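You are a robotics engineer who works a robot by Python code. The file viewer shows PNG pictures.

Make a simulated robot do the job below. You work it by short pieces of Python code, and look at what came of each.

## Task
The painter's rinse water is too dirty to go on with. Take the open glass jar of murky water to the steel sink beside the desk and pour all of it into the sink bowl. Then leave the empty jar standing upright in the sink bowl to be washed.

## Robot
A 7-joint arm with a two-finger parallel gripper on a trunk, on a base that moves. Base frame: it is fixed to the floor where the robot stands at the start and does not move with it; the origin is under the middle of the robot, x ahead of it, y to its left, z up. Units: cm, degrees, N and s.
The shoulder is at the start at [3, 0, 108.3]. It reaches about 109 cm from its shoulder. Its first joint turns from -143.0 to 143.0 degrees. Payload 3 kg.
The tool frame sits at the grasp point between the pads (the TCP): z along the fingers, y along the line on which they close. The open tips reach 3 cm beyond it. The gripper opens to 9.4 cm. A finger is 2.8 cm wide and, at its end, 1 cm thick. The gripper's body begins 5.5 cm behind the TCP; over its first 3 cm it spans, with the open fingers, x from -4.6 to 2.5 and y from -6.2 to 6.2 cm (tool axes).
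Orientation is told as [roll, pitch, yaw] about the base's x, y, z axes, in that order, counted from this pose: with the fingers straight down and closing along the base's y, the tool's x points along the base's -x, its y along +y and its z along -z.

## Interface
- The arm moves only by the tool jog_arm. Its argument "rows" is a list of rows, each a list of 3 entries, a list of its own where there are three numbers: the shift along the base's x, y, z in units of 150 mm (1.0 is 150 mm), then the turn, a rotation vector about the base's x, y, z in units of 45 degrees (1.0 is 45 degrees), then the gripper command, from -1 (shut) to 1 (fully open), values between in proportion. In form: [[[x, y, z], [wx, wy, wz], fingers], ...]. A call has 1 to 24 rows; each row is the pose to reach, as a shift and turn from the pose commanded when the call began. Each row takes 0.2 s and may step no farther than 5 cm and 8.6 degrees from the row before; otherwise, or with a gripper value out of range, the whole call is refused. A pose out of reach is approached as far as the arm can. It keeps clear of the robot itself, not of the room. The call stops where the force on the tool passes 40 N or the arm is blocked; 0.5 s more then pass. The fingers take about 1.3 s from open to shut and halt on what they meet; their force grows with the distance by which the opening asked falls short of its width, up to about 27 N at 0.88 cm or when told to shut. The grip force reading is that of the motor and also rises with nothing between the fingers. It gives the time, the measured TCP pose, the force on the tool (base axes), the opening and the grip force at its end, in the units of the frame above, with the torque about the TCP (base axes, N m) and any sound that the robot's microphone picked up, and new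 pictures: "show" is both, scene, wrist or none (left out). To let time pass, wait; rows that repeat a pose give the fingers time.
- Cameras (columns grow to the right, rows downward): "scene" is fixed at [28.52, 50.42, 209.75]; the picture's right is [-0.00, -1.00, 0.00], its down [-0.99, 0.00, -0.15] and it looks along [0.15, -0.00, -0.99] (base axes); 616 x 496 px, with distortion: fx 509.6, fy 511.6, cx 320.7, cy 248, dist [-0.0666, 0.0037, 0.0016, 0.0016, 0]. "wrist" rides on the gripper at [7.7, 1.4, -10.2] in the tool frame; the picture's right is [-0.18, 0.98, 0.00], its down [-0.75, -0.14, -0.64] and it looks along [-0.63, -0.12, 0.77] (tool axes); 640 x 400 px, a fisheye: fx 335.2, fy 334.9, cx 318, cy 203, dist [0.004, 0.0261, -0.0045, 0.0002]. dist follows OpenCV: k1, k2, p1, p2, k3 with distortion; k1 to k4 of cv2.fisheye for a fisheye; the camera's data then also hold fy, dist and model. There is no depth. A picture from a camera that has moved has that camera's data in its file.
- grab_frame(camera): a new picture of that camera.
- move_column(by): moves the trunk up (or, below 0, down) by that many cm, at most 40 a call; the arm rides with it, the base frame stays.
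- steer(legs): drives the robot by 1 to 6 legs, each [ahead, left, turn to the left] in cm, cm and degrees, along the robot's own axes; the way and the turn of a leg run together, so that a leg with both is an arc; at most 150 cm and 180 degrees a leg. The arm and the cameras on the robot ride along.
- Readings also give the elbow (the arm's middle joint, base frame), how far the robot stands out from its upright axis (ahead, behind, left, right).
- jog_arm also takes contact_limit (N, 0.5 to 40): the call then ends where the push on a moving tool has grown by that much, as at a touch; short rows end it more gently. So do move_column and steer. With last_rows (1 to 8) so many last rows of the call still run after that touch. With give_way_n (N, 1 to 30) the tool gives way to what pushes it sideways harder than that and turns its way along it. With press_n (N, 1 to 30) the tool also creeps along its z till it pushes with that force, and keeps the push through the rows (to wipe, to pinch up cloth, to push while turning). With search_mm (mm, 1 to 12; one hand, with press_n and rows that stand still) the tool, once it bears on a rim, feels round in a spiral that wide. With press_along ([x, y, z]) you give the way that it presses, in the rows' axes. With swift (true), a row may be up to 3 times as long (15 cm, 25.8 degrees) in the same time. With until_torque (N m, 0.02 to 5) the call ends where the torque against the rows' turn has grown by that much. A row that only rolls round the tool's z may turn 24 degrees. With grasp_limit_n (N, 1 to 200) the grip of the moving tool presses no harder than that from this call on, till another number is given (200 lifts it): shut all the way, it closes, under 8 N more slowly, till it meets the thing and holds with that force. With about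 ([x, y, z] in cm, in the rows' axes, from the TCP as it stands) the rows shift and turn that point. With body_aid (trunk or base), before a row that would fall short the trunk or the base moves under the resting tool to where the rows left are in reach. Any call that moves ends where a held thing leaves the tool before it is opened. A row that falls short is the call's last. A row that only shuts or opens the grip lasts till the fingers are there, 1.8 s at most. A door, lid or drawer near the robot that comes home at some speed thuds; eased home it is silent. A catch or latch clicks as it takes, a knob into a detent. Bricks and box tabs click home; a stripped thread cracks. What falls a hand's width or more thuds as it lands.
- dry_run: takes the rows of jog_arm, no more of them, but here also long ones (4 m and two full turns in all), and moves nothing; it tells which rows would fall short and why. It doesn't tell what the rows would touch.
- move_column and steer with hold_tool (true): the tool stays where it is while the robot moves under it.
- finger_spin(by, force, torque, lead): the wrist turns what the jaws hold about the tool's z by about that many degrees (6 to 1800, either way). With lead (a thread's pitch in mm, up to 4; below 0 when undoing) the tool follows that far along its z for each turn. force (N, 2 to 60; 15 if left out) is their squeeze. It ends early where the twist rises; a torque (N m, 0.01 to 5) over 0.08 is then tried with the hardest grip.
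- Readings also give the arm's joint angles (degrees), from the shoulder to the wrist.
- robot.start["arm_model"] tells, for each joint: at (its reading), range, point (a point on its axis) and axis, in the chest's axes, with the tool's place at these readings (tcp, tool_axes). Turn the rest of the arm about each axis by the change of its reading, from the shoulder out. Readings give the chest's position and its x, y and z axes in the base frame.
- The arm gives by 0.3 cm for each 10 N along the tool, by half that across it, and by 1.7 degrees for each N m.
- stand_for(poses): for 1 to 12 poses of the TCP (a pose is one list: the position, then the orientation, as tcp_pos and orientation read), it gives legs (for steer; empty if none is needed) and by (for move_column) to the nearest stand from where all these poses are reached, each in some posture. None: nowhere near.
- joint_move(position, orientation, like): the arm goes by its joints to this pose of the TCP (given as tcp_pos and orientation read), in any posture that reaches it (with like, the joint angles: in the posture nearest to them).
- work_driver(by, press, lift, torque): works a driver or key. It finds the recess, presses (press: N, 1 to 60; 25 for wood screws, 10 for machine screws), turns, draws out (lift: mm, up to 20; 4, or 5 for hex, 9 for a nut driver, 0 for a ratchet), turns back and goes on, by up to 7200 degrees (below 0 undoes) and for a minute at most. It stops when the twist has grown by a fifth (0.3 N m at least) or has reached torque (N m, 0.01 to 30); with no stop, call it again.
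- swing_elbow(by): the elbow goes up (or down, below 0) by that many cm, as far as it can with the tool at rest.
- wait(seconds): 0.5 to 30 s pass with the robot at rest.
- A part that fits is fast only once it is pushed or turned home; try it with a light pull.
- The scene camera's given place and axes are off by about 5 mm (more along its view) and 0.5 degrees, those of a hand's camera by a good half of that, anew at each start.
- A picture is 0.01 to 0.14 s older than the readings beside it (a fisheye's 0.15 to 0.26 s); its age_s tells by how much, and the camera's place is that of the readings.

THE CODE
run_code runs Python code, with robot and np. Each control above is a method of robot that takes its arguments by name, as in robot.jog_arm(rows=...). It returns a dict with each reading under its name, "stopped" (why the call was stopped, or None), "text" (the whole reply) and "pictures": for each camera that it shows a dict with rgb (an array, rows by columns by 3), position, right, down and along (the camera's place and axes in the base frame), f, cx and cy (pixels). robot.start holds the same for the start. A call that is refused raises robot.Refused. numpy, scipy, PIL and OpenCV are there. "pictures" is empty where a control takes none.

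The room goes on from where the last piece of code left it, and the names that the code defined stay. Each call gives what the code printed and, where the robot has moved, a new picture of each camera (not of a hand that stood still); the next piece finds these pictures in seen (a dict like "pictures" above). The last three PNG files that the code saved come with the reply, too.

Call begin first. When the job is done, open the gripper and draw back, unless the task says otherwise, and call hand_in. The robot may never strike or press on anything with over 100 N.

Request:
begin()

```text
The code runs in /workdir/runs/start0.
t: 0.0
tcp_pos: [22.77, 50.52, 127.94]
orientation: [-0.1, 0.1, 0.0]
force: [-1.0, 0.6, 0.3]
wrist_torque: [-0.02, 0.01, 0.03]
finger_gap: 9.36
grip_force: 0.0
joint angles: [-67.1, 10.4, -1.1, 14.9, 1.9, 29.7, 68.2]
elbow: [14.2, 29.6, 157.25]
trunk travel left (down, up): [-17.5, 21.5]
robot x, y, heading: [0.1, 0.14, 0.1]
stands out: [28.8, 26.6, 57.3, 23.5]
chest position: [0.1, 0.38, 116.86]
chest axes: [[1.0, 0.0, -0.001], [0.0, 1.0, -0.0036], [0.001, 0.0036, 1.0]]
at 0 s; pictures: scene, wrist
```

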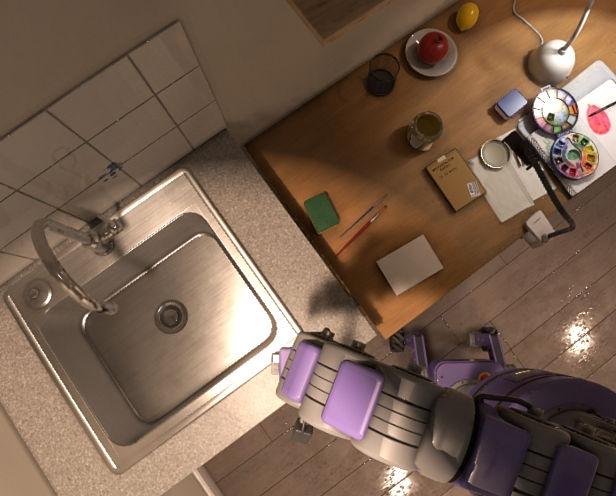

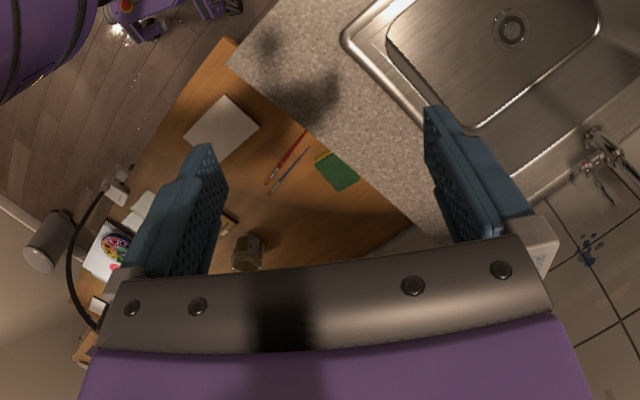

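```python
import json
from PIL import Image
s=robot.start
for k,v in s.items():
    if k!='pictures': print(k, v)
for c,p in s['pictures'].items():
    print(c,{k:v for k,v in p.items() if k!='rgb'})
im=Image.fromarray(s['pictures']['scene']['rgb'])
im.resize((1848,1488),Image.LANCZOS).save('scene_big.png')
im.crop((360,60,520,220)).resize((960,960),Image.LANCZOS).save('jar.png')
```

```text
stopped None
text t: 0.0
tcp_pos: [22.77, 50.52, 127.94]
orientation: [-0.1, 0.1, 0.0]
force: [-1.0, 0.6, 0.3]
wrist_torque: [-0.02, 0.01, 0.03]
finger_gap: 9.36
grip_force: 0.0
joint angles: [-67.1, 10.4, -1.1, 14.9, 1.9, 29.7, 68.2]
elbow: [14.2, 29.6, 157.25]
trunk travel left (down, up): [-17.5, 21.5]
robot x, y, heading: [0.1, 0.14, 0.1]
stands out: [28.8, 26.6, 57.3, 23.5]
chest position: [0.1, 0.38, 116.86]
chest axes: [[1.0, 0.0, -0.001], [0.0, 1.0, -0.0036], [0.001, 0.0036, 1.0]]
t 0.0
tcp_pos [22.77, 50.52, 127.94]
orientation [-0.1, 0.1, 0.0]
force [-1.0, 0.6, 0.3]
wrist_torque [-0.02, 0.01, 0.03]
finger_gap 9.36
grip_force 0.0
joint angles [-67.1, 10.4, -1.1, 14.9, 1.9, 29.7, 68.2]
elbow [14.2, 29.6, 157.25]
trunk travel left (down, up) [-17.5, 21.5]
robot x, y, heading [0.1, 0.14, 0.1]
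stands out [28.8, 26.6, 57.3, 23.5]
chest position [0.1, 0.38, 116.86]
chest axes [[1.0, 0.0, -0.001], [0.0, 1.0, -0.0036], [0.001, 0.0036, 1.0]]
arm_model {'at': [-67.09, 10.36, -1.1, 14.88, 1.94, 29.74, 68.19], 'range': [[-141.0, 141.0], [-24.0, 37.0], [-36.0, 36.0], [-17.0, 37.0], [-164.0, 164.0], [-39.0, 39.0], [-172.0, 172.0]], 'point': [[2.89, -0.39, -8.41], [4.29, 2.88, 13.19], [6.9, 9.38, 24.89], [14.19, 29.0, 40.53], [16.72, 35.33, 40.49], [22.43, 49.64, 31.12], [22.43, 49.68, 25.12]], 'axis': [[0.001, 0.0036, -1.0], [-2.7634, 1.1677, 0.0015], [0.6677, 1.5815, -1.0261], [-3.7125, 1.4835, -0.1295], [0.3713, 0.9285, -0.0072], [-2.7856, 1.1139, 0.0044], [0.0009, 0.0063, -1.0]], 'slides': [False, False, False, False, False, False, False], 'tcp': [22.45, 49.76, 11.62], 'tool_axes': [[-1.0, -0.0003, -0.0009], [-0.0003, 1.0, 0.0063], [0.0009, 0.0063, -1.0]]}
scene {'position': array([ 28.52,  50.42, 209.75]), 'right': array([-0.0043, -1.    ,  0.    ]), 'down': array([-0.9894,  0.0043, -0.1452]), 'along': array([ 1.452e-01, -6.000e-04, -9.894e-01]), 'f': 509.6, 'cx': 320.7, 'cy': 248.0, 'fy': 511.6, 'dist': array([-0.0666,  0.0037,  0.0016,  0.0016,  0.    ]), 'model': 'radial', 'age_s': 0.042}
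wrist {'position': array([ 14.95,  52.12, 138.07]), 'right': array([ 1.839e-01,  9.830e-01, -8.000e-04]), 'down': array([ 0.7544, -0.1406,  0.6411]), 'along': array([ 0.6302, -0.1185, -0.7674]), 'f': 335.2, 'cx': 318.0, 'cy': 203.0, 'fy': 334.9, 'dist': array([ 0.004 ,  0.0261, -0.0045,  0.0002]), 'model': 'fisheye', 'age_s': 0.192}
at 0 s; pictures: scene_big.png, jar.png
```

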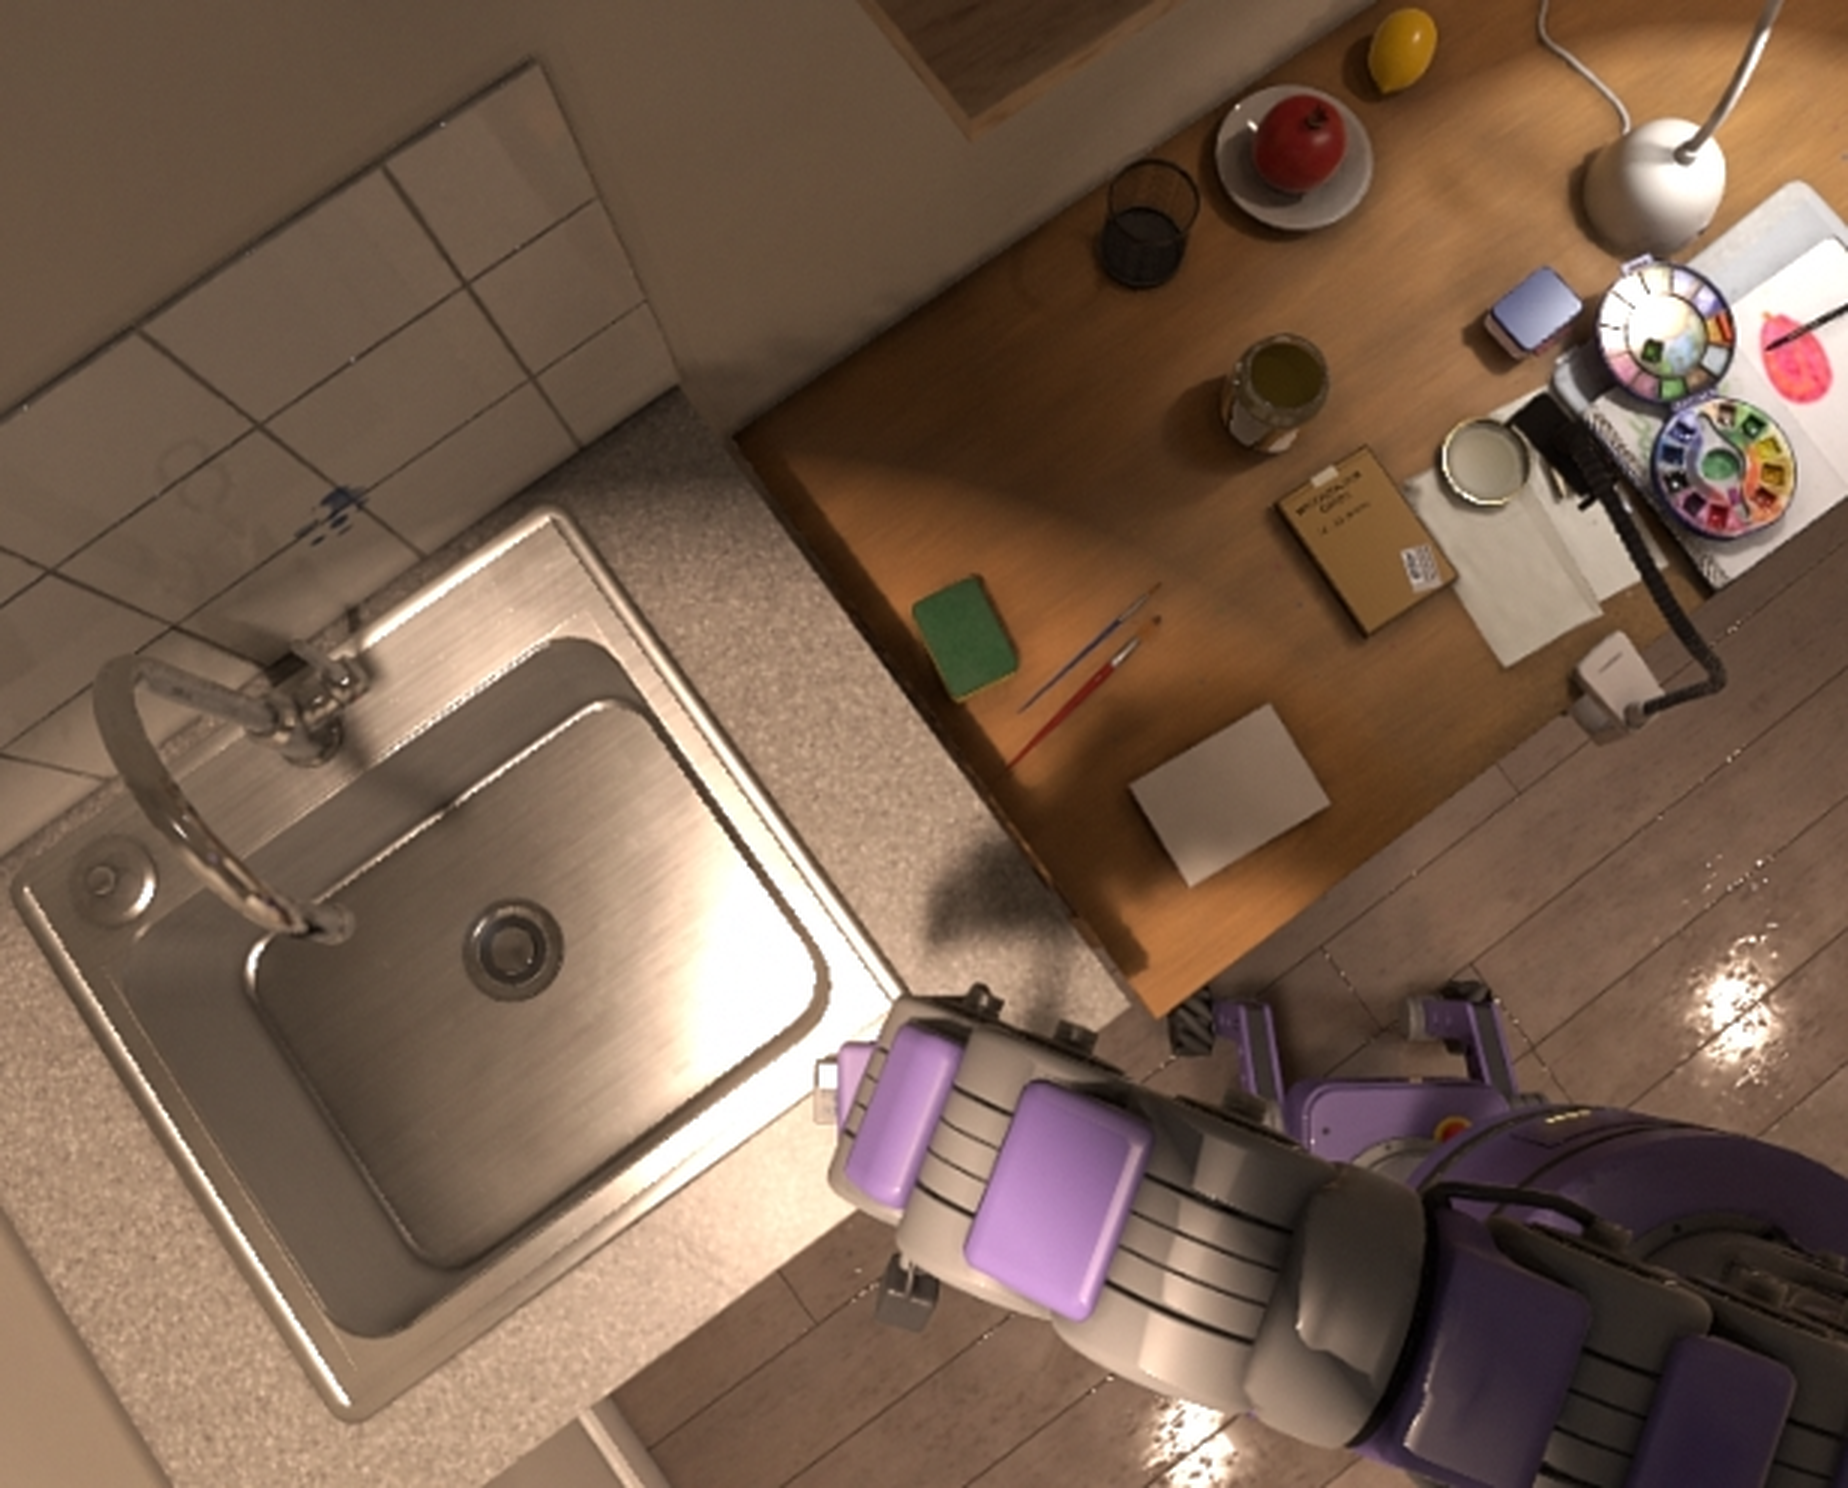

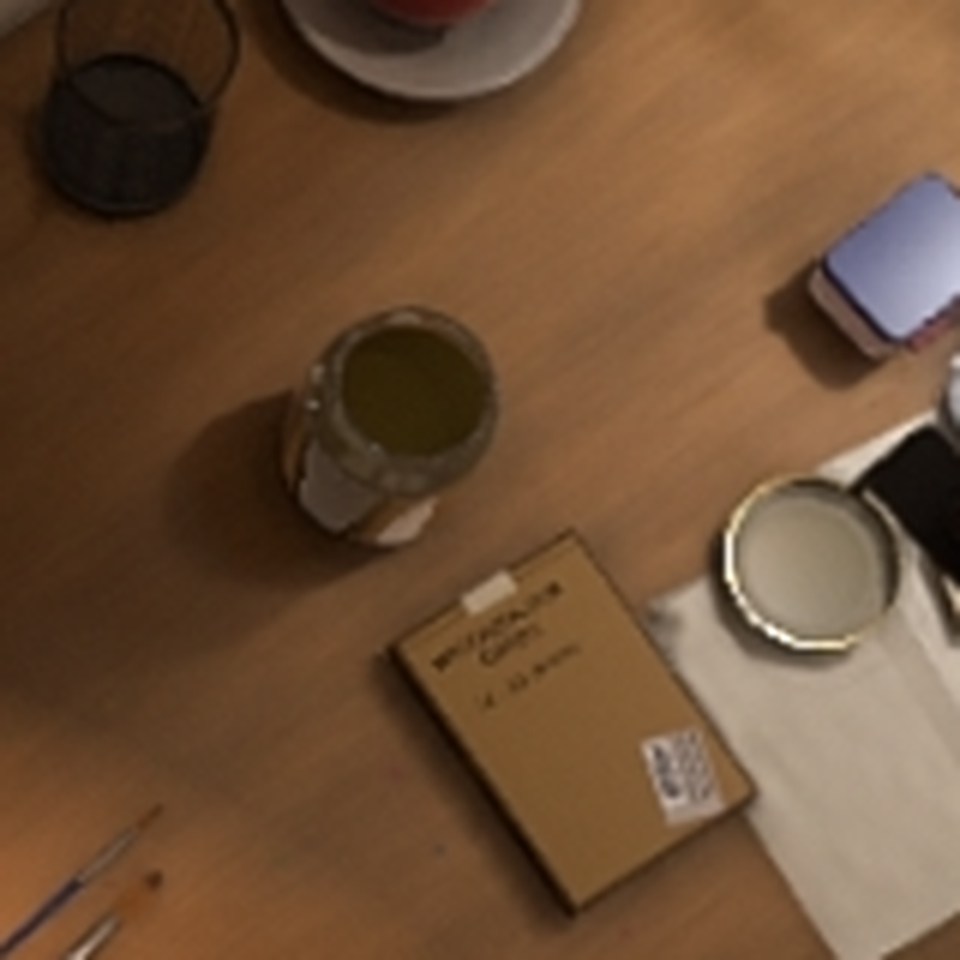

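```python
import cv2
from scipy.spatial.transform import Rotation as Rot
def Kof(p): return np.array([[p['f'],0,p['cx']],[0,p['fy'],p['cy']],[0,0,1.]])
def Rof(p): return np.array([p['right'],p['down'],p['along']],float).T
def ray(p,uv):
    uv=np.array(uv,float).reshape(1,1,2)
    if p['model']=='fisheye':
        n=cv2.fisheye.undistortPoints(uv,Kof(p),np.array(p['dist'],float)).ravel()
    else:
        n=cv2.undistortPoints(uv,Kof(p),np.array(p['dist'],float)).ravel()
    d=Rof(p)@np.array([n[0],n[1],1.]); return np.array(p['position'],float),d/np.linalg.norm(d)
def onz(p,uv,z):
    o,d=ray(p,uv); return o+d*(z-o[2])/d[2]
def proj(p,X):
    X=np.array(X,float).reshape(-1,3); c=(X-p['position'])@Rof(p)
    if p['model']=='fisheye':
        r=np.hypot(c[:,0],c[:,1]); th=np.arctan2(r,c[:,2]); k=p['dist']
        td=th*(1+k[0]*th**2+k[1]*th**4+k[2]*th**6+k[3]*th**8)
        return np.c_[p['f']*td*c[:,0]/r+p['cx'],p['fy']*td*c[:,1]/r+p['cy']]
    return cv2.projectPoints(c,np.zeros(3),np.zeros(3),Kof(p),np.array(p['dist'],float))[0].reshape(-1,2)
def tri(*obs):
    A=np.zeros((3,3));b=np.zeros(3);rs=[]
    for p,uv in obs:
        o,d=ray(p,uv);M=np.eye(3)-np.outer(d,d);A+=M;b+=M@o;rs.append((o,M))
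    X=np.linalg.solve(A,b); return X.round(2),[round(float(np.linalg.norm(M@(X-o))),2) for o,M in rs]
def crop(p,box,k,name,gamma=1.0):
    a=p['rgb']
    if gamma!=1: a=(255*(a/255.)**gamma).astype(np.uint8)
    Image.fromarray(a).crop(box).resize(((box[2]-box[0])*k,(box[3]-box[1])*k),Image.LANCZOS).save(name)
S0=s['pictures']['scene'];W0=s['pictures']['wrist']
crop(W0,(0,0,640,400),3,'w.png',0.7)
for n,a,b in [('desk corner',(385.5,339),(224,36)),('drain',(171,316),(510,30)),('sponge',(321.5,212),(338,171)),('card1',(376.5,263),(259,127)),('card2',(397,294.5),(226,95)),('card3',(443,267),(184,137)),('jar top',(427,124.5),(246,262)),('desk back',(245,146),(413,225))]:
    print(n,tri((S0,a),(W0,b)))
```

```text
desk corner (array([23.84, 33.14, 75.36]), [0.65, 0.65])
drain (array([30.77, 91.29, 69.64]), [0.38, 0.38])
sponge (array([57.85, 49.37, 75.68]), [0.72, 0.72])
card1 (array([43.76, 34.96, 76.04]), [0.74, 0.74])
card2 (array([35.5 , 29.86, 75.32]), [0.55, 0.55])
card3 (array([42.52, 17.44, 75.71]), [0.68, 0.68])
jar top (array([80.68, 20.61, 79.46]), [1.01, 1.01])
desk back (array([75.88, 67.99, 78.07]), [2.7, 2.7])
at 0 s; pictures: w.png
```

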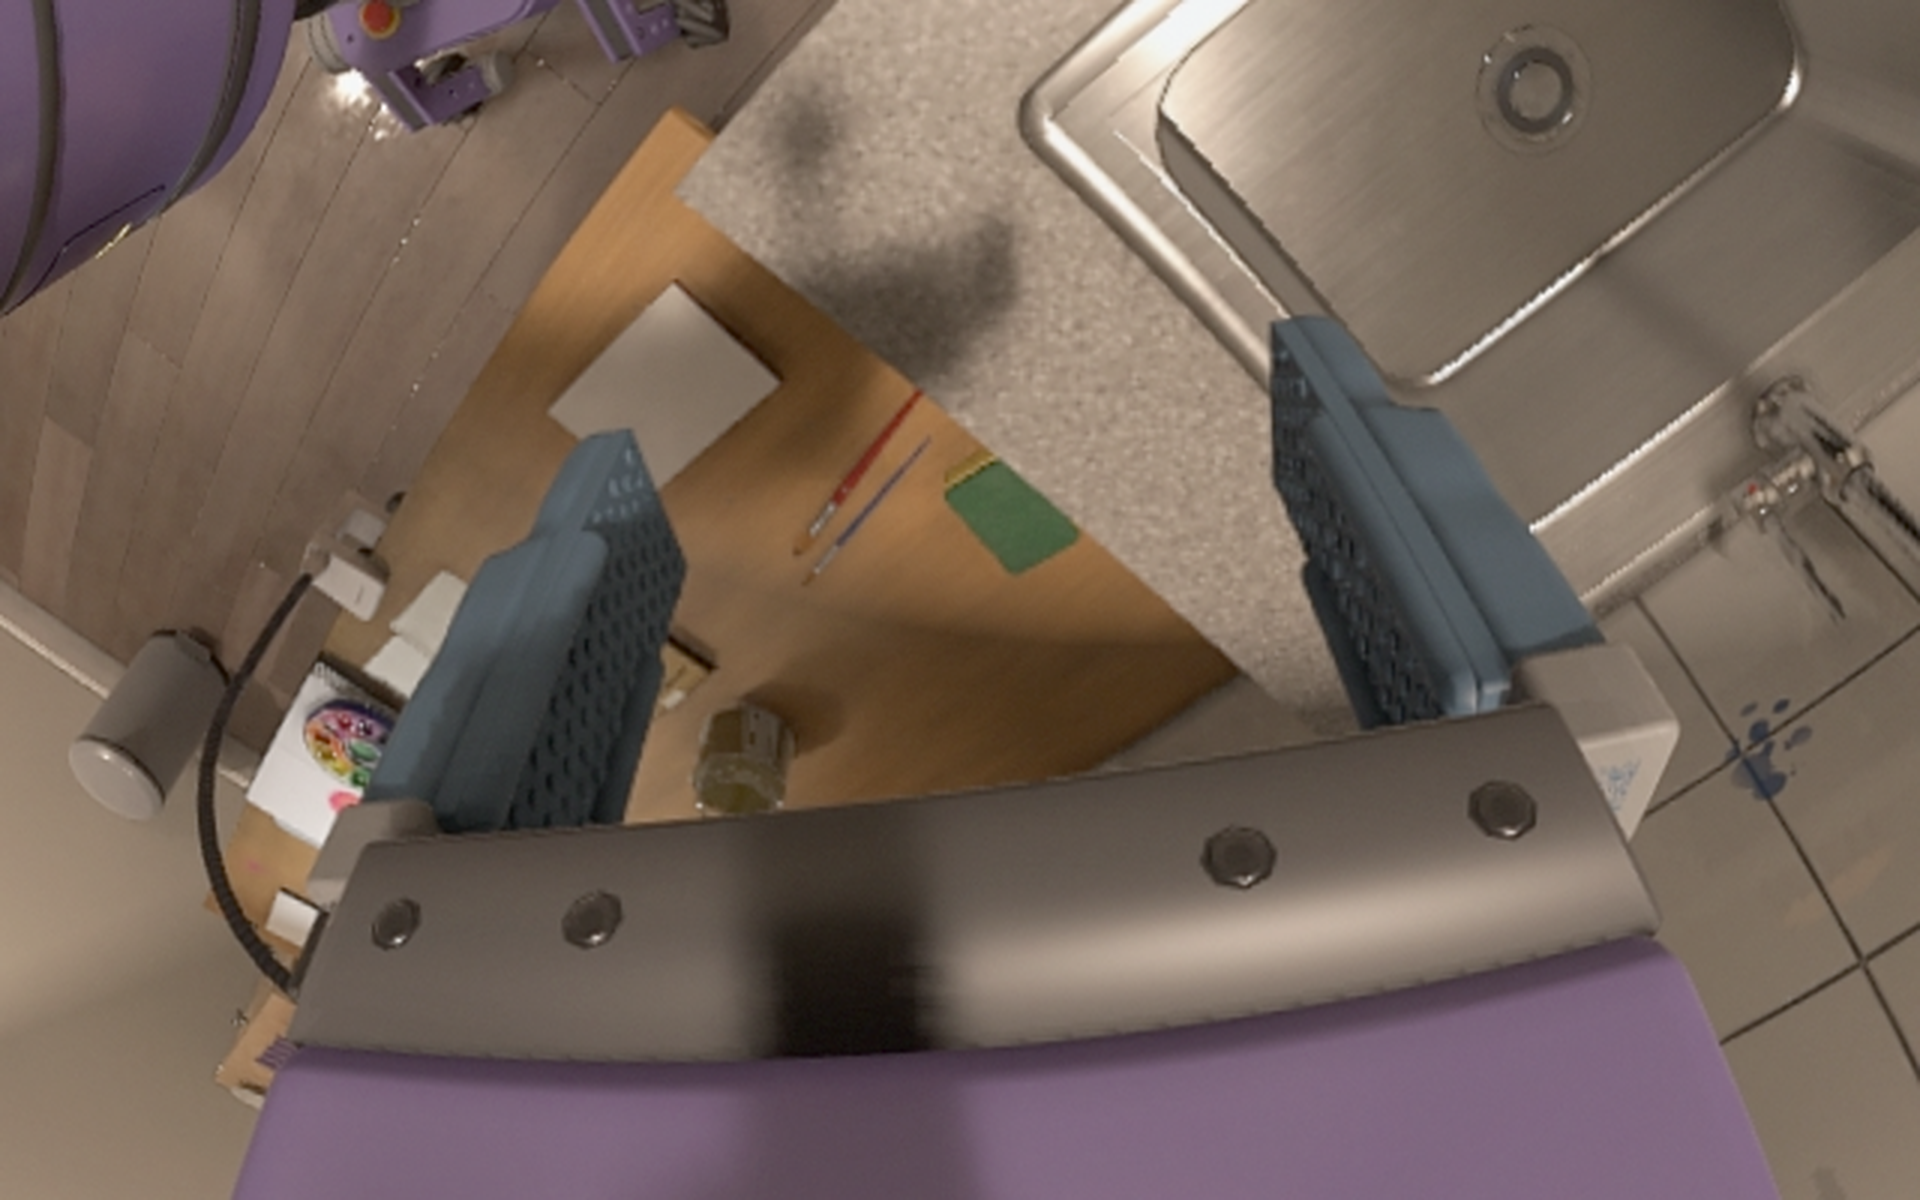

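```python
for n,a,b in [('counter corner',(1135/3,1005/3),(675/3,193/3)),('sink front right corner',(305,334),(1022/3,118/3)),('blue splat',(113,166),(1760/3,778/3)),('tile x',(350/3,505/3),(1745/3,752/3)),('faucet base',(310/3,742/3),(1790/3,415/3)),('bowl floor BR',(610/3,700/3),(1425/3,385/3)),('bowl floor BL',(248/3,975/3),(1800/3,75/3)),('clamp',(540,232),(115,190))]:
    print(n,tri((S0,a),(W0,b)))
for n,uv,z in [('desk corner',(385.5,339),75),('desk front',(570,199),75),('desk backL',(245,146),75),('desk back',(458,0),75),('jar base',(422,136),75),('jar top',(427,124.5),86),('pencup',(381,82),75),('plate',(431,52),77),('box1',(426,167),77),('box2',(455,149),77),('box3',(485,193),77),('box4',(456,211),77),('lid',(495,153),76),('clamp',(540,232),78),
   ('counter FR',(378,335),90),('counter BR',(226,129),90),('counter front',(200,466),90),('sink BR',(185,168),90),('sink BL',(3,294),90),('sink FL',(116,474),90),
   ('bowl BR',(197,212),90),('bowl FL',(118,446),90),('bowl BL',(47,320),90),('faucet base',(103,247),90),('spout',(110,308),112)]:
    print(n,onz(S0,uv,z).round(1))
```

```text
counter corner (array([25.49, 36.97, 91.72]), [0.39, 0.39])
sink front right corner (array([25.97, 53.78, 87.9 ]), [0.37, 0.37])
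blue splat (array([ 61.23,  93.36, 108.22]), [0.54, 0.54])
tile x (array([ 61.38,  93.52, 105.98]), [0.48, 0.48])
faucet base (array([ 46.56, 101.7 ,  91.71]), [0.41, 0.41])
bowl floor BR (array([52.99, 82.19, 72.72]), [0.35, 0.35])
bowl floor BL (array([ 28.37, 114.73,  72.6 ]), [0.42, 0.42])
clamp (array([51.89, -8.97, 76.18]), [0.46, 0.46])
desk corner [24.3 33.5 75. ]
desk front [ 61.6 -18.3  75. ]
desk backL [76.8 71.2 75. ]
desk back [121.8   9.6  75. ]
jar base [79.5 22.1 75. ]
jar top [78.5 23.  86. ]
pencup [95.6 33.1 75. ]
plate [103.8  18.9  77. ]
box1 [70.  21.7 77. ]
box2 [75.1 13.6 77. ]
box3 [62.8  6.  77. ]
box4 [57.8 14.1 77. ]
lid [74.3  2.2 76. ]
clamp [51.9 -7.9 78. ]
counter FR [25.7 37.1 90. ]
counter BR [75.9 73.7 90. ]
counter front [-3.5 78.  90. ]
sink BR [66.  83.5 90. ]
sink BL [ 35.3 127.2  90. ]
sink FL [-5.6 97.4 90. ]
bowl BR [55.  80.2 90. ]
bowl FL [ 0.6 97.1 90. ]
bowl BL [ 29.2 115.6  90. ]
faucet base [ 46.6 102.8  90. ]
spout [ 31.4  91.1 112. ]
at 0 s; pictures: none, as the robot has not moved
```

```python
from scipy.optimize import least_squares
np.set_printoptions(precision=2,suppress=True,linewidth=160)
AM=s['arm_model'];Q0=np.array(AM['at']);RNG=np.array(AM['range'])
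PT=np.array(AM['point']);AX=np.array(AM['axis']);T0=np.array(AM['tcp']);RT0=np.array(AM['tool_axes']).T
def fk(q,pts=False):
    R=np.eye(3);t=np.zeros(3);P=[]
    for i in range(7):
        P.append(R@PT[i]+t)
        Ri=Rot.from_rotvec(AX[i]*np.radians(q[i]-Q0[i])).as_matrix()
        t=R@(PT[i]-Ri@PT[i])+t;R=R@Ri
    if pts: return R@T0+t,R@RT0,np.array(P)
    return R@T0+t,R@RT0
RD=np.diag([-1.,1,-1])
def o2R(o): return Rot.from_euler('xyz',o,degrees=True).as_matrix()@RD
def R2o(R): return Rot.from_matrix(R@RD).as_euler('xyz',degrees=True)
HD=35.7
U=np.array([np.cos(np.radians(HD)),np.sin(np.radians(HD)),0]);V=np.array([-U[1],U[0],0]);Z=np.array([0,0,1.])
def room(X): X=np.array(X,float); return np.stack([X@U,X@V,X@Z],-1)
def base(u,v,z): return u*U+v*V+z*Z
def Rz(a): return Rot.from_euler('z',a,degrees=True).as_matrix()
def toolR(az,down,roll=0):
    # fingers point to azimuth az, 'down' degrees below level; roll 0: camera below/behind
    return Rz(az)@Rot.from_euler('y',-(90-down),degrees=True).as_matrix()@RD@Rz(roll)
last=s
def show(r):
    global last; last=r
    print('stop',r['stopped'],'t',r['t'],'tcp',r['tcp_pos'],'room',room(r['tcp_pos']),'ori',r['orientation'],'F',r['force'],'T',r['wrist_torque'],'gap',r['finger_gap'],r['grip_force'],'\n q',r['joint angles'],'elbow',r['elbow'],'base',r['robot x, y, heading'],'trunk',r['trunk travel left (down, up)'],'out',r['stands out'])
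    for l in r['text'].split('\n'):
        if 'sound' in l.lower() or 'heard' in l.lower(): print(l)
    return r
def cur(): return np.array(last['tcp_pos']),o2R(last['orientation'])
def mkrows(p1,R1,g,step=3.,astep=6.,p0=None,R0=None):
    if p0 is None: p0,R0=cur()
    dp=np.array(p1)-p0;rv=Rot.from_matrix(R1@R0.T).as_rotvec(degrees=True)
    n=int(max(1,np.ceil(np.linalg.norm(dp)/step),np.ceil(np.linalg.norm(rv)/astep)))
    return [[list(dp*k/n/15),list(rv*k/n/45),g] for k in range(1,n+1)]
rows=mkrows([48,18,122],toolR(15,80),1)
print(len(rows)); print(robot.dry_run(rows=rows)['text'])
```

```text
14
every row is in reach
at 0 s; pictures: scene, wrist
```

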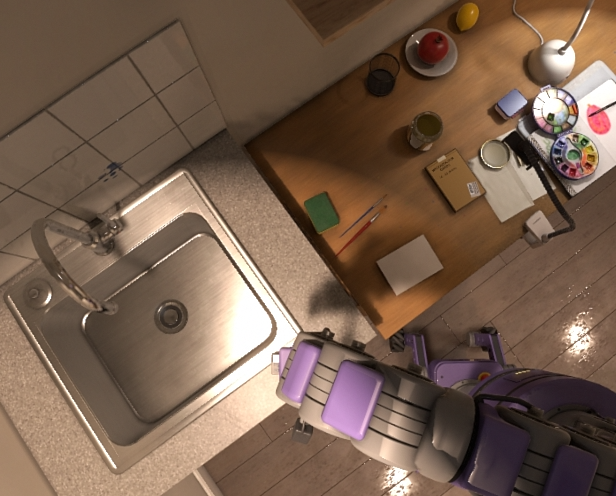

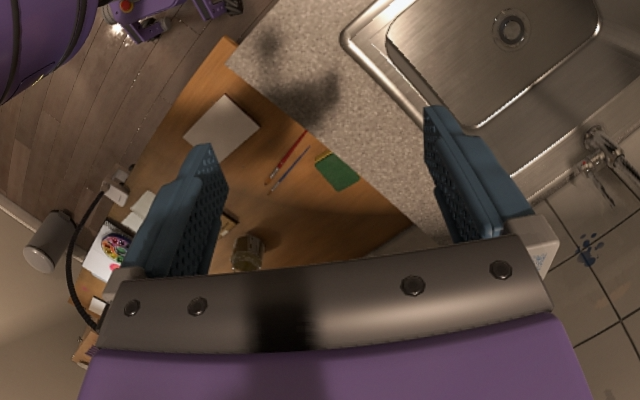

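```python
sc=[(1640,712),(1680,697),(1718,680),(1705,650),(1670,605),(1640,555),(1615,510),(1590,470),(1545,425)]
wc=[(310,578),(275,620),(235,685),(208,760),(207,830),(225,900),(260,955),(292,990)]
sc=np.array(sc)/3;wc=np.array(wc)/3
def dens(c,n=30): return np.concatenate([np.linspace(c[i],c[i+1],n) for i in range(len(c)-1)])
scd=dens(sc,10)
for w in wc:
    res=[tri((S0,a),(W0,w)) for a in scd]
    e=np.array([r[1][0] for r in res]);i=np.argmin(np.abs(e-0.5)); j=e.argmin()
    print(w,res[j],scd[j]*3, '|', res[i][0])
for z in (90,100,110,120,130): print(z,onz(S0,(515,141),z),room(onz(S0,(515,141),z)),proj(W0,onz(S0,(515,141),z)))
crop(S0,(470,100,616,260),6,'g.png',0.6)
```

```text
[103.33 192.67] (array([ 55.65, -21.13,  69.28]), [0.01, 0.01]) [1715.11  673.33] | [ 56.34 -21.37  68.73]
[ 91.67 206.67] (array([ 52.58, -15.75,  80.68]), [0.34, 0.34]) [1718.  680.] | [ 51.42 -13.3   82.65]
[ 78.33 228.33] (array([49.99, -9.76, 92.83]), [0.7, 0.7]) [1718.  680.] | [49.99 -9.76 92.83]
[ 69.33 253.33] (array([ 48.35,  -4.71, 102.47]), [0.49, 0.49]) [1718.  680.] | [ 48.35  -4.71 102.47]
[ 69.   276.67] (array([ 46.09,   2.39, 110.45]), [0.0, 0.0]) [1680.  697.] | [ 48.89  -1.18 108.25]
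[ 75. 300.] (array([ 49.72,   2.27, 112.85]), [0.08, 0.08]) [1693.33  635.  ] | [ 50.11   2.43 112.75]
[ 86.67 318.33] (array([ 51.55,   5.15, 115.39]), [0.0, 0.0]) [1666.67  599.44] | [ 50.9    5.03 115.6 ]
[ 97.33 330.  ] (array([ 53.44,   6.81, 116.5 ]), [0.01, 0.01]) [1646.67  566.11] | [ 54.15   6.83 116.27]
90 [72.66  2.05 90.  ] [ 60.2  -40.73  90.  ] [[168.25 279.65]]
100 [ 68.97   6.09 100.  ] [ 59.57 -35.3  100.  ] [[163.   303.17]]
110 [ 65.29  10.13 110.  ] [ 58.93 -29.87 110.  ] [[156.88 333.22]]
120 [ 61.6   14.17 120.  ] [ 58.29 -24.44 120.  ] [[149.88 372.33]]
130 [ 57.92  18.21 130.  ] [ 57.66 -19.01 130.  ] [[142.28 423.99]]
at 0 s; pictures: g.png
```

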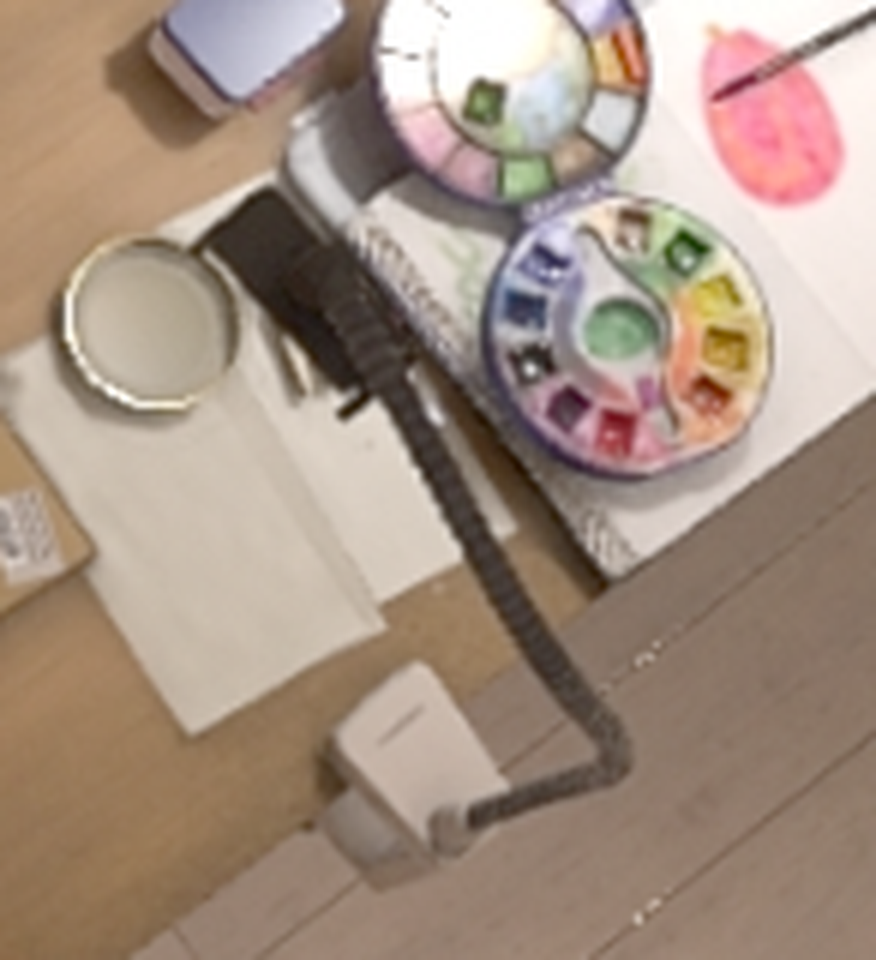

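```python
def go(p1,R1,g,step=3.,astep=6.,dry=True,showp=None,**kw):
    rows=mkrows(p1,R1,g,step,astep)
    if len(rows)>24:
        p0,R0=cur();f=20/len(rows)
        rv=Rot.from_matrix(R1@R0.T).as_rotvec()
        r=go(p0+(np.array(p1)-p0)*f,Rot.from_rotvec(rv*f).as_matrix()@R0,g,step,astep,dry,None,**kw)
        if r is None or r['stopped']: return r
        return go(p1,R1,g,step,astep,dry,showp,**kw)
    if dry:
        t=robot.dry_run(rows=rows)['text']
        if 'every row is in reach' not in t: print('DRY:',t); return None
    if showp: kw['show']=showp
    return show(robot.jog_arm(rows=rows,**kw))
r=go([36,42,127],toolR(-10,60),1,showp='both')
print(fk(r['joint angles'])[0]@np.array(r['chest axes'])+r['chest position'])
```

```text
stop None t 2.4 tcp [35.73, 42.1, 127.16] room [ 53.58  13.34 127.16] ori [0.2, -30.1, -9.9] F [0.6, 0.7, -0.5] T [-0.02, 0.01, 0.01] gap 9.36 0.0 
 q [-53.3, 6.9, -11.8, 20.9, -7.5, 21.5, 76.4] elbow [10.87, 27.02, 156.42] base [0.1, 0.14, 0.1] trunk [-17.5, 21.5] out [39.4, 26.5, 50.0, 23.5]
[ 34.92  38.34 129.76]
at 2 s; pictures: scene, wrist
```

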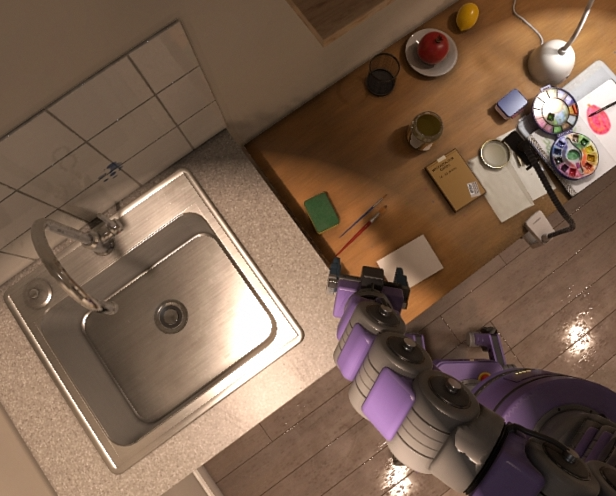

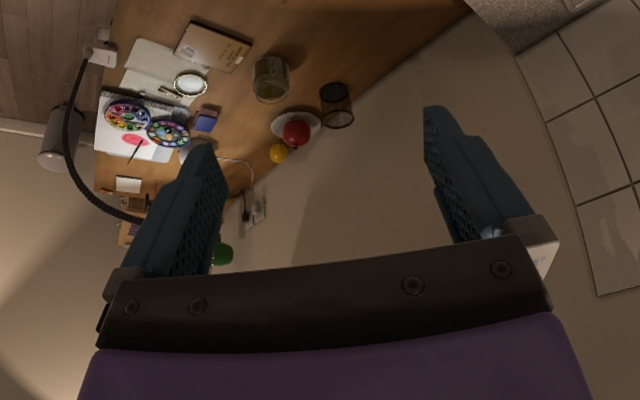

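```python
W1=r['pictures']['wrist'];S1=r['pictures']['scene']
print(R2o(np.array(r['chest axes']).T@fk(r['joint angles'])[1]))
crop(W1,(160,10,380,170),6,'w1.png',0.6)
r=go([38,44,124],toolR(-42,52),1,showp='both')
W2=r['pictures']['wrist'];S2=r['pictures']['scene']
crop(W2,(0,0,640,400),3,'w2.png',0.6)
```

```text
[  0.69 -30.26  -9.94]
stop None t 4.2 tcp [38.04, 43.95, 123.94] room [ 56.54  13.49 123.94] ori [-0.1, -38.2, -42.0] F [0.3, -0.5, -0.2] T [0.03, -0.01, 0.02] gap 9.36 0.1 
 q [-42.3, 13.5, -18.7, 12.3, -8.4, 32.2, 107.7] elbow [15.1, 34.68, 149.48] base [0.1, 0.14, 0.1] trunk [-17.5, 21.5] out [44.1, 26.6, 58.3, 23.5]
at 4 s; pictures: scene, wrist, w1.png, w2.png
```

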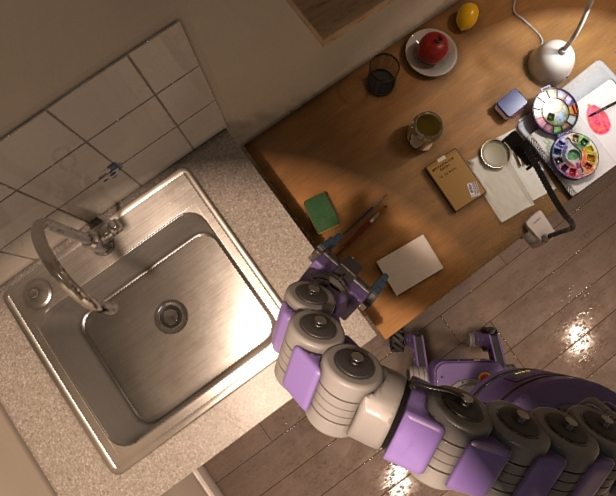

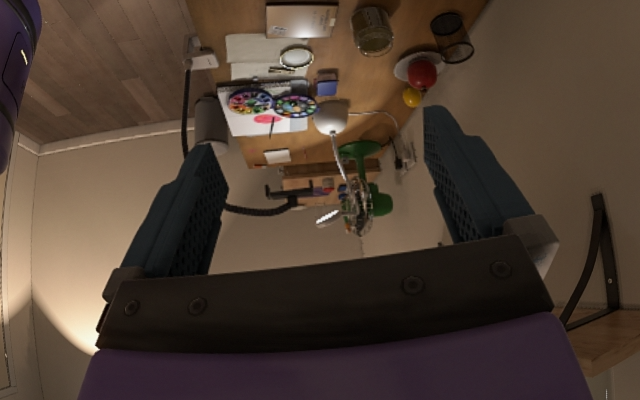

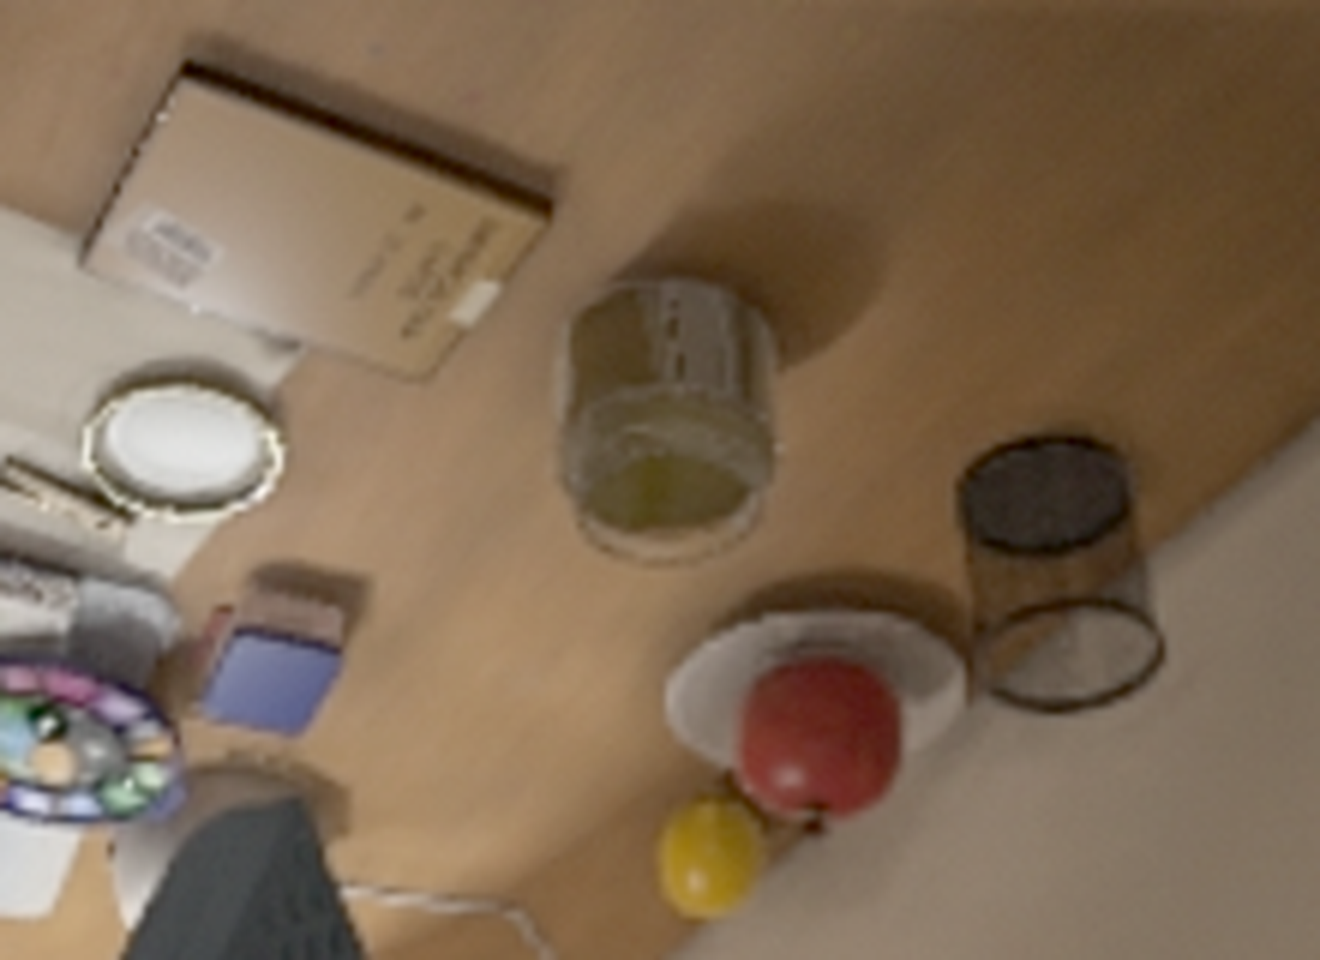

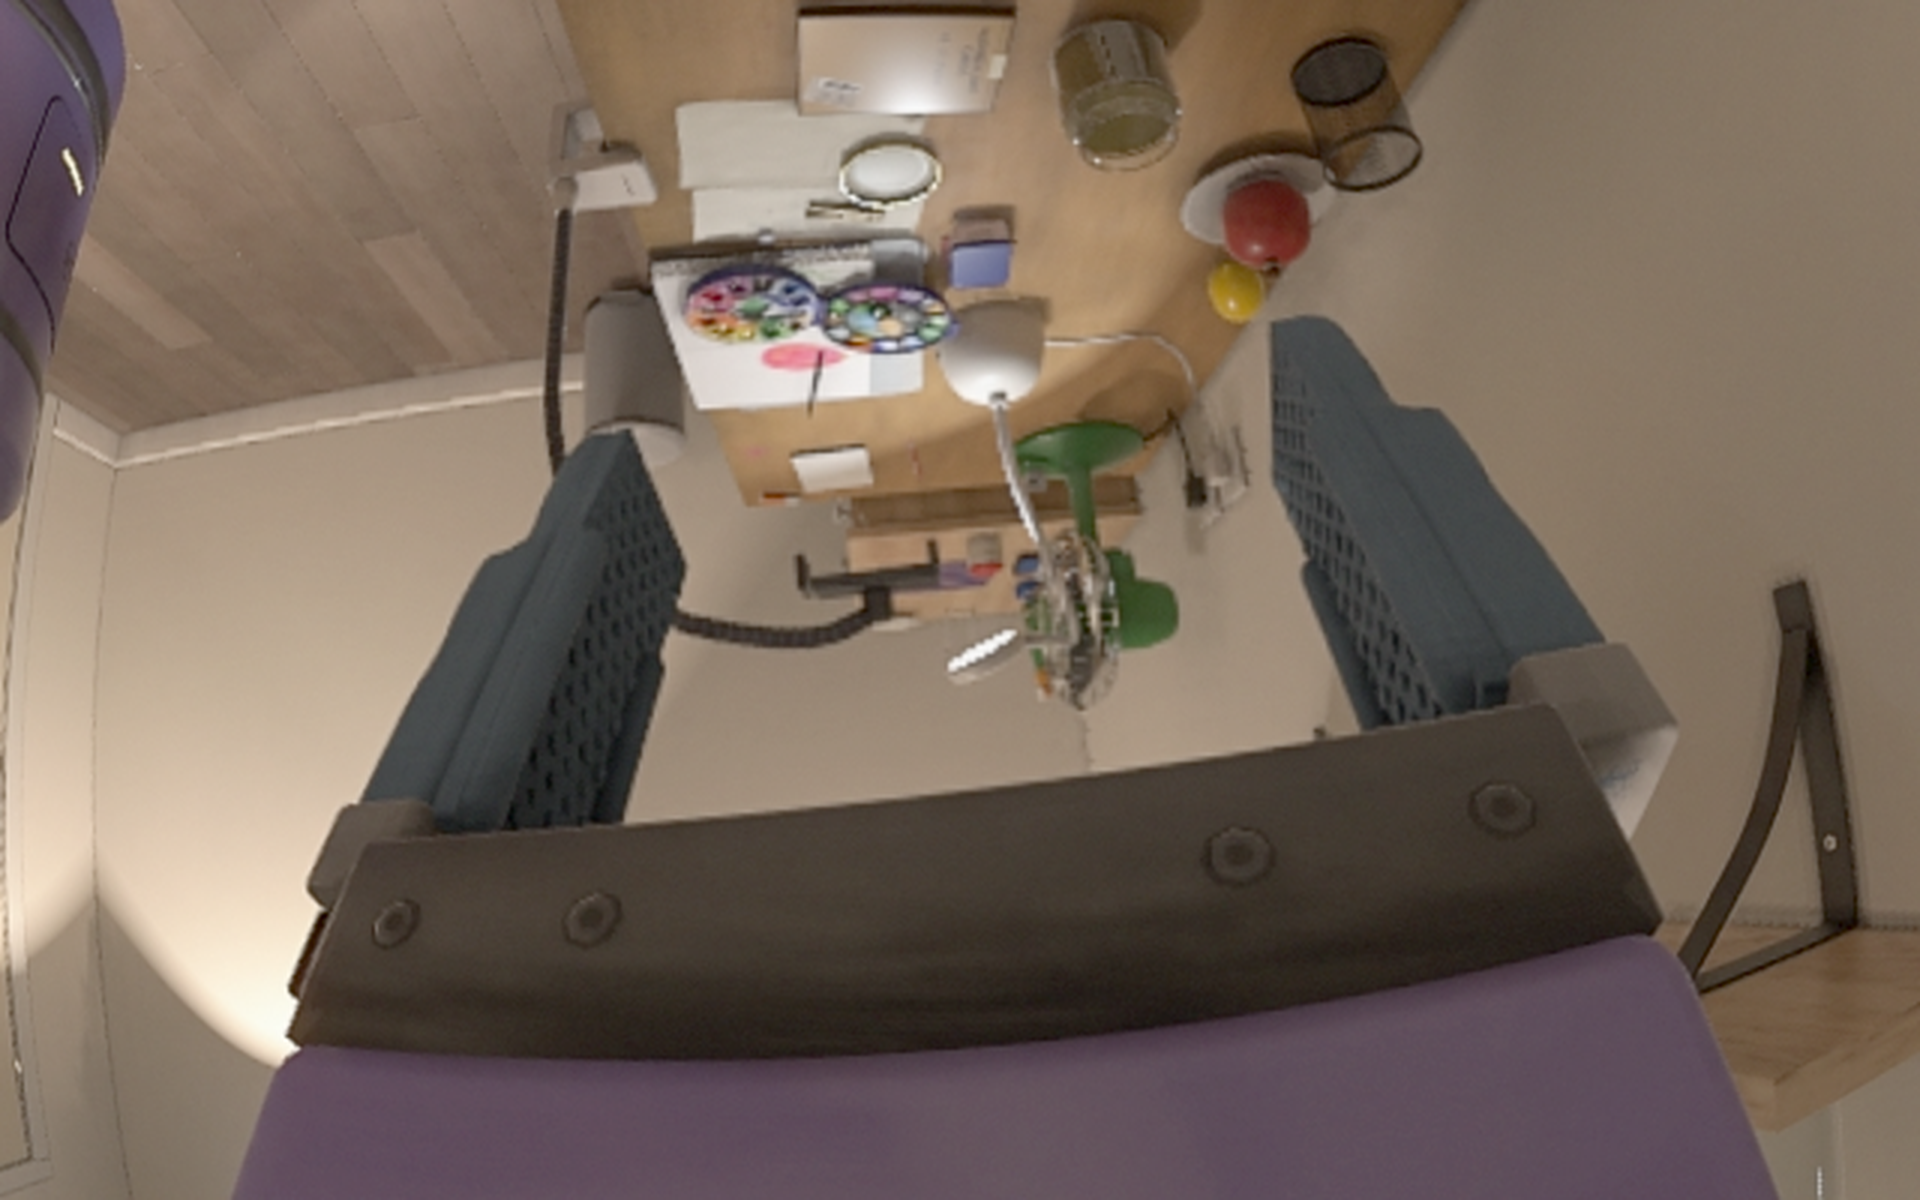

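```python
def T(n,*o):
    X,e=tri(*o);print(n,X,'room',room(X),e);return X
def big(x,y,k=3,x0=0,y0=0): return (x0+(x+0.5)/k-0.5,y0+(y+0.5)/k-0.5)
T('holder tip',(S0,big(235,222,6,470,100)),(W2,big(935,570)))
T('holder ball',(S0,big(325,275,6,470,100)),(W2,big(877,605)))
T('holder near',(S0,big(385,385,6,470,100)),(W2,big(802,575)))
T('lid',(S0,big(1486,461)),(W2,big(890,172)),(W1,big(183,448,6,160,10)))
T('box corner',(S0,big(390,648,6,360,60)),(W2,big(1013,14)),(W1,big(552,215,6,160,10)))
T('box corner2',(S0,big(572,905,6,360,60)),(W2,big(800,14)),(W1,big(183,78,6,160,10)))
T('pencup rim',(S0,big(1153,203)),(W2,big(1371,157)),(W1,big(1070,655,6,160,10)))
T('jar rim',(S0,big(408,392,6,360,60)),(W2,big(1127,132)),(W1,big(668,497,6,160,10)))
T('shelf',(S0,big(972,135)),(W2,big(1775,1125)))
crop(W2,(335,0,415,70),14,'w2.png',0.6)
crop(S2,(395,100,455,165),16,'s2.png',0.6)
```

```text
holder tip [ 64.82  12.18 112.77] room [ 59.75 -27.93 112.77] [0.46, 0.46]
holder ball [ 62.35   9.91 114.37] room [ 56.42 -28.34 114.37] [0.51, 0.51]
holder near [ 59.3    7.24 112.15] room [ 52.38 -28.72 112.15] [0.51, 0.51]
lid [74.05  0.99 74.5 ] room [ 60.71 -42.41  74.5 ] [1.0, 0.55, 0.6]
box corner [69.94 20.83 74.83] room [ 68.95 -23.9   74.83] [1.01, 0.54, 0.56]
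box corner2 [57.59 13.2  75.2 ] room [ 54.47 -22.89  75.2 ] [1.09, 0.58, 0.69]
pencup rim [95.88 32.13 82.43] room [ 96.61 -29.86  82.43] [1.02, 0.54, 0.57]
jar rim [79.75 20.87 81.34] room [ 76.94 -29.59  81.34] [1.04, 0.54, 0.67]
shelf [ 67.89  49.45 142.23] room [ 83.99   0.54 142.23] [0.39, 0.39]
at 4 s; pictures: w2.png, s2.png
```

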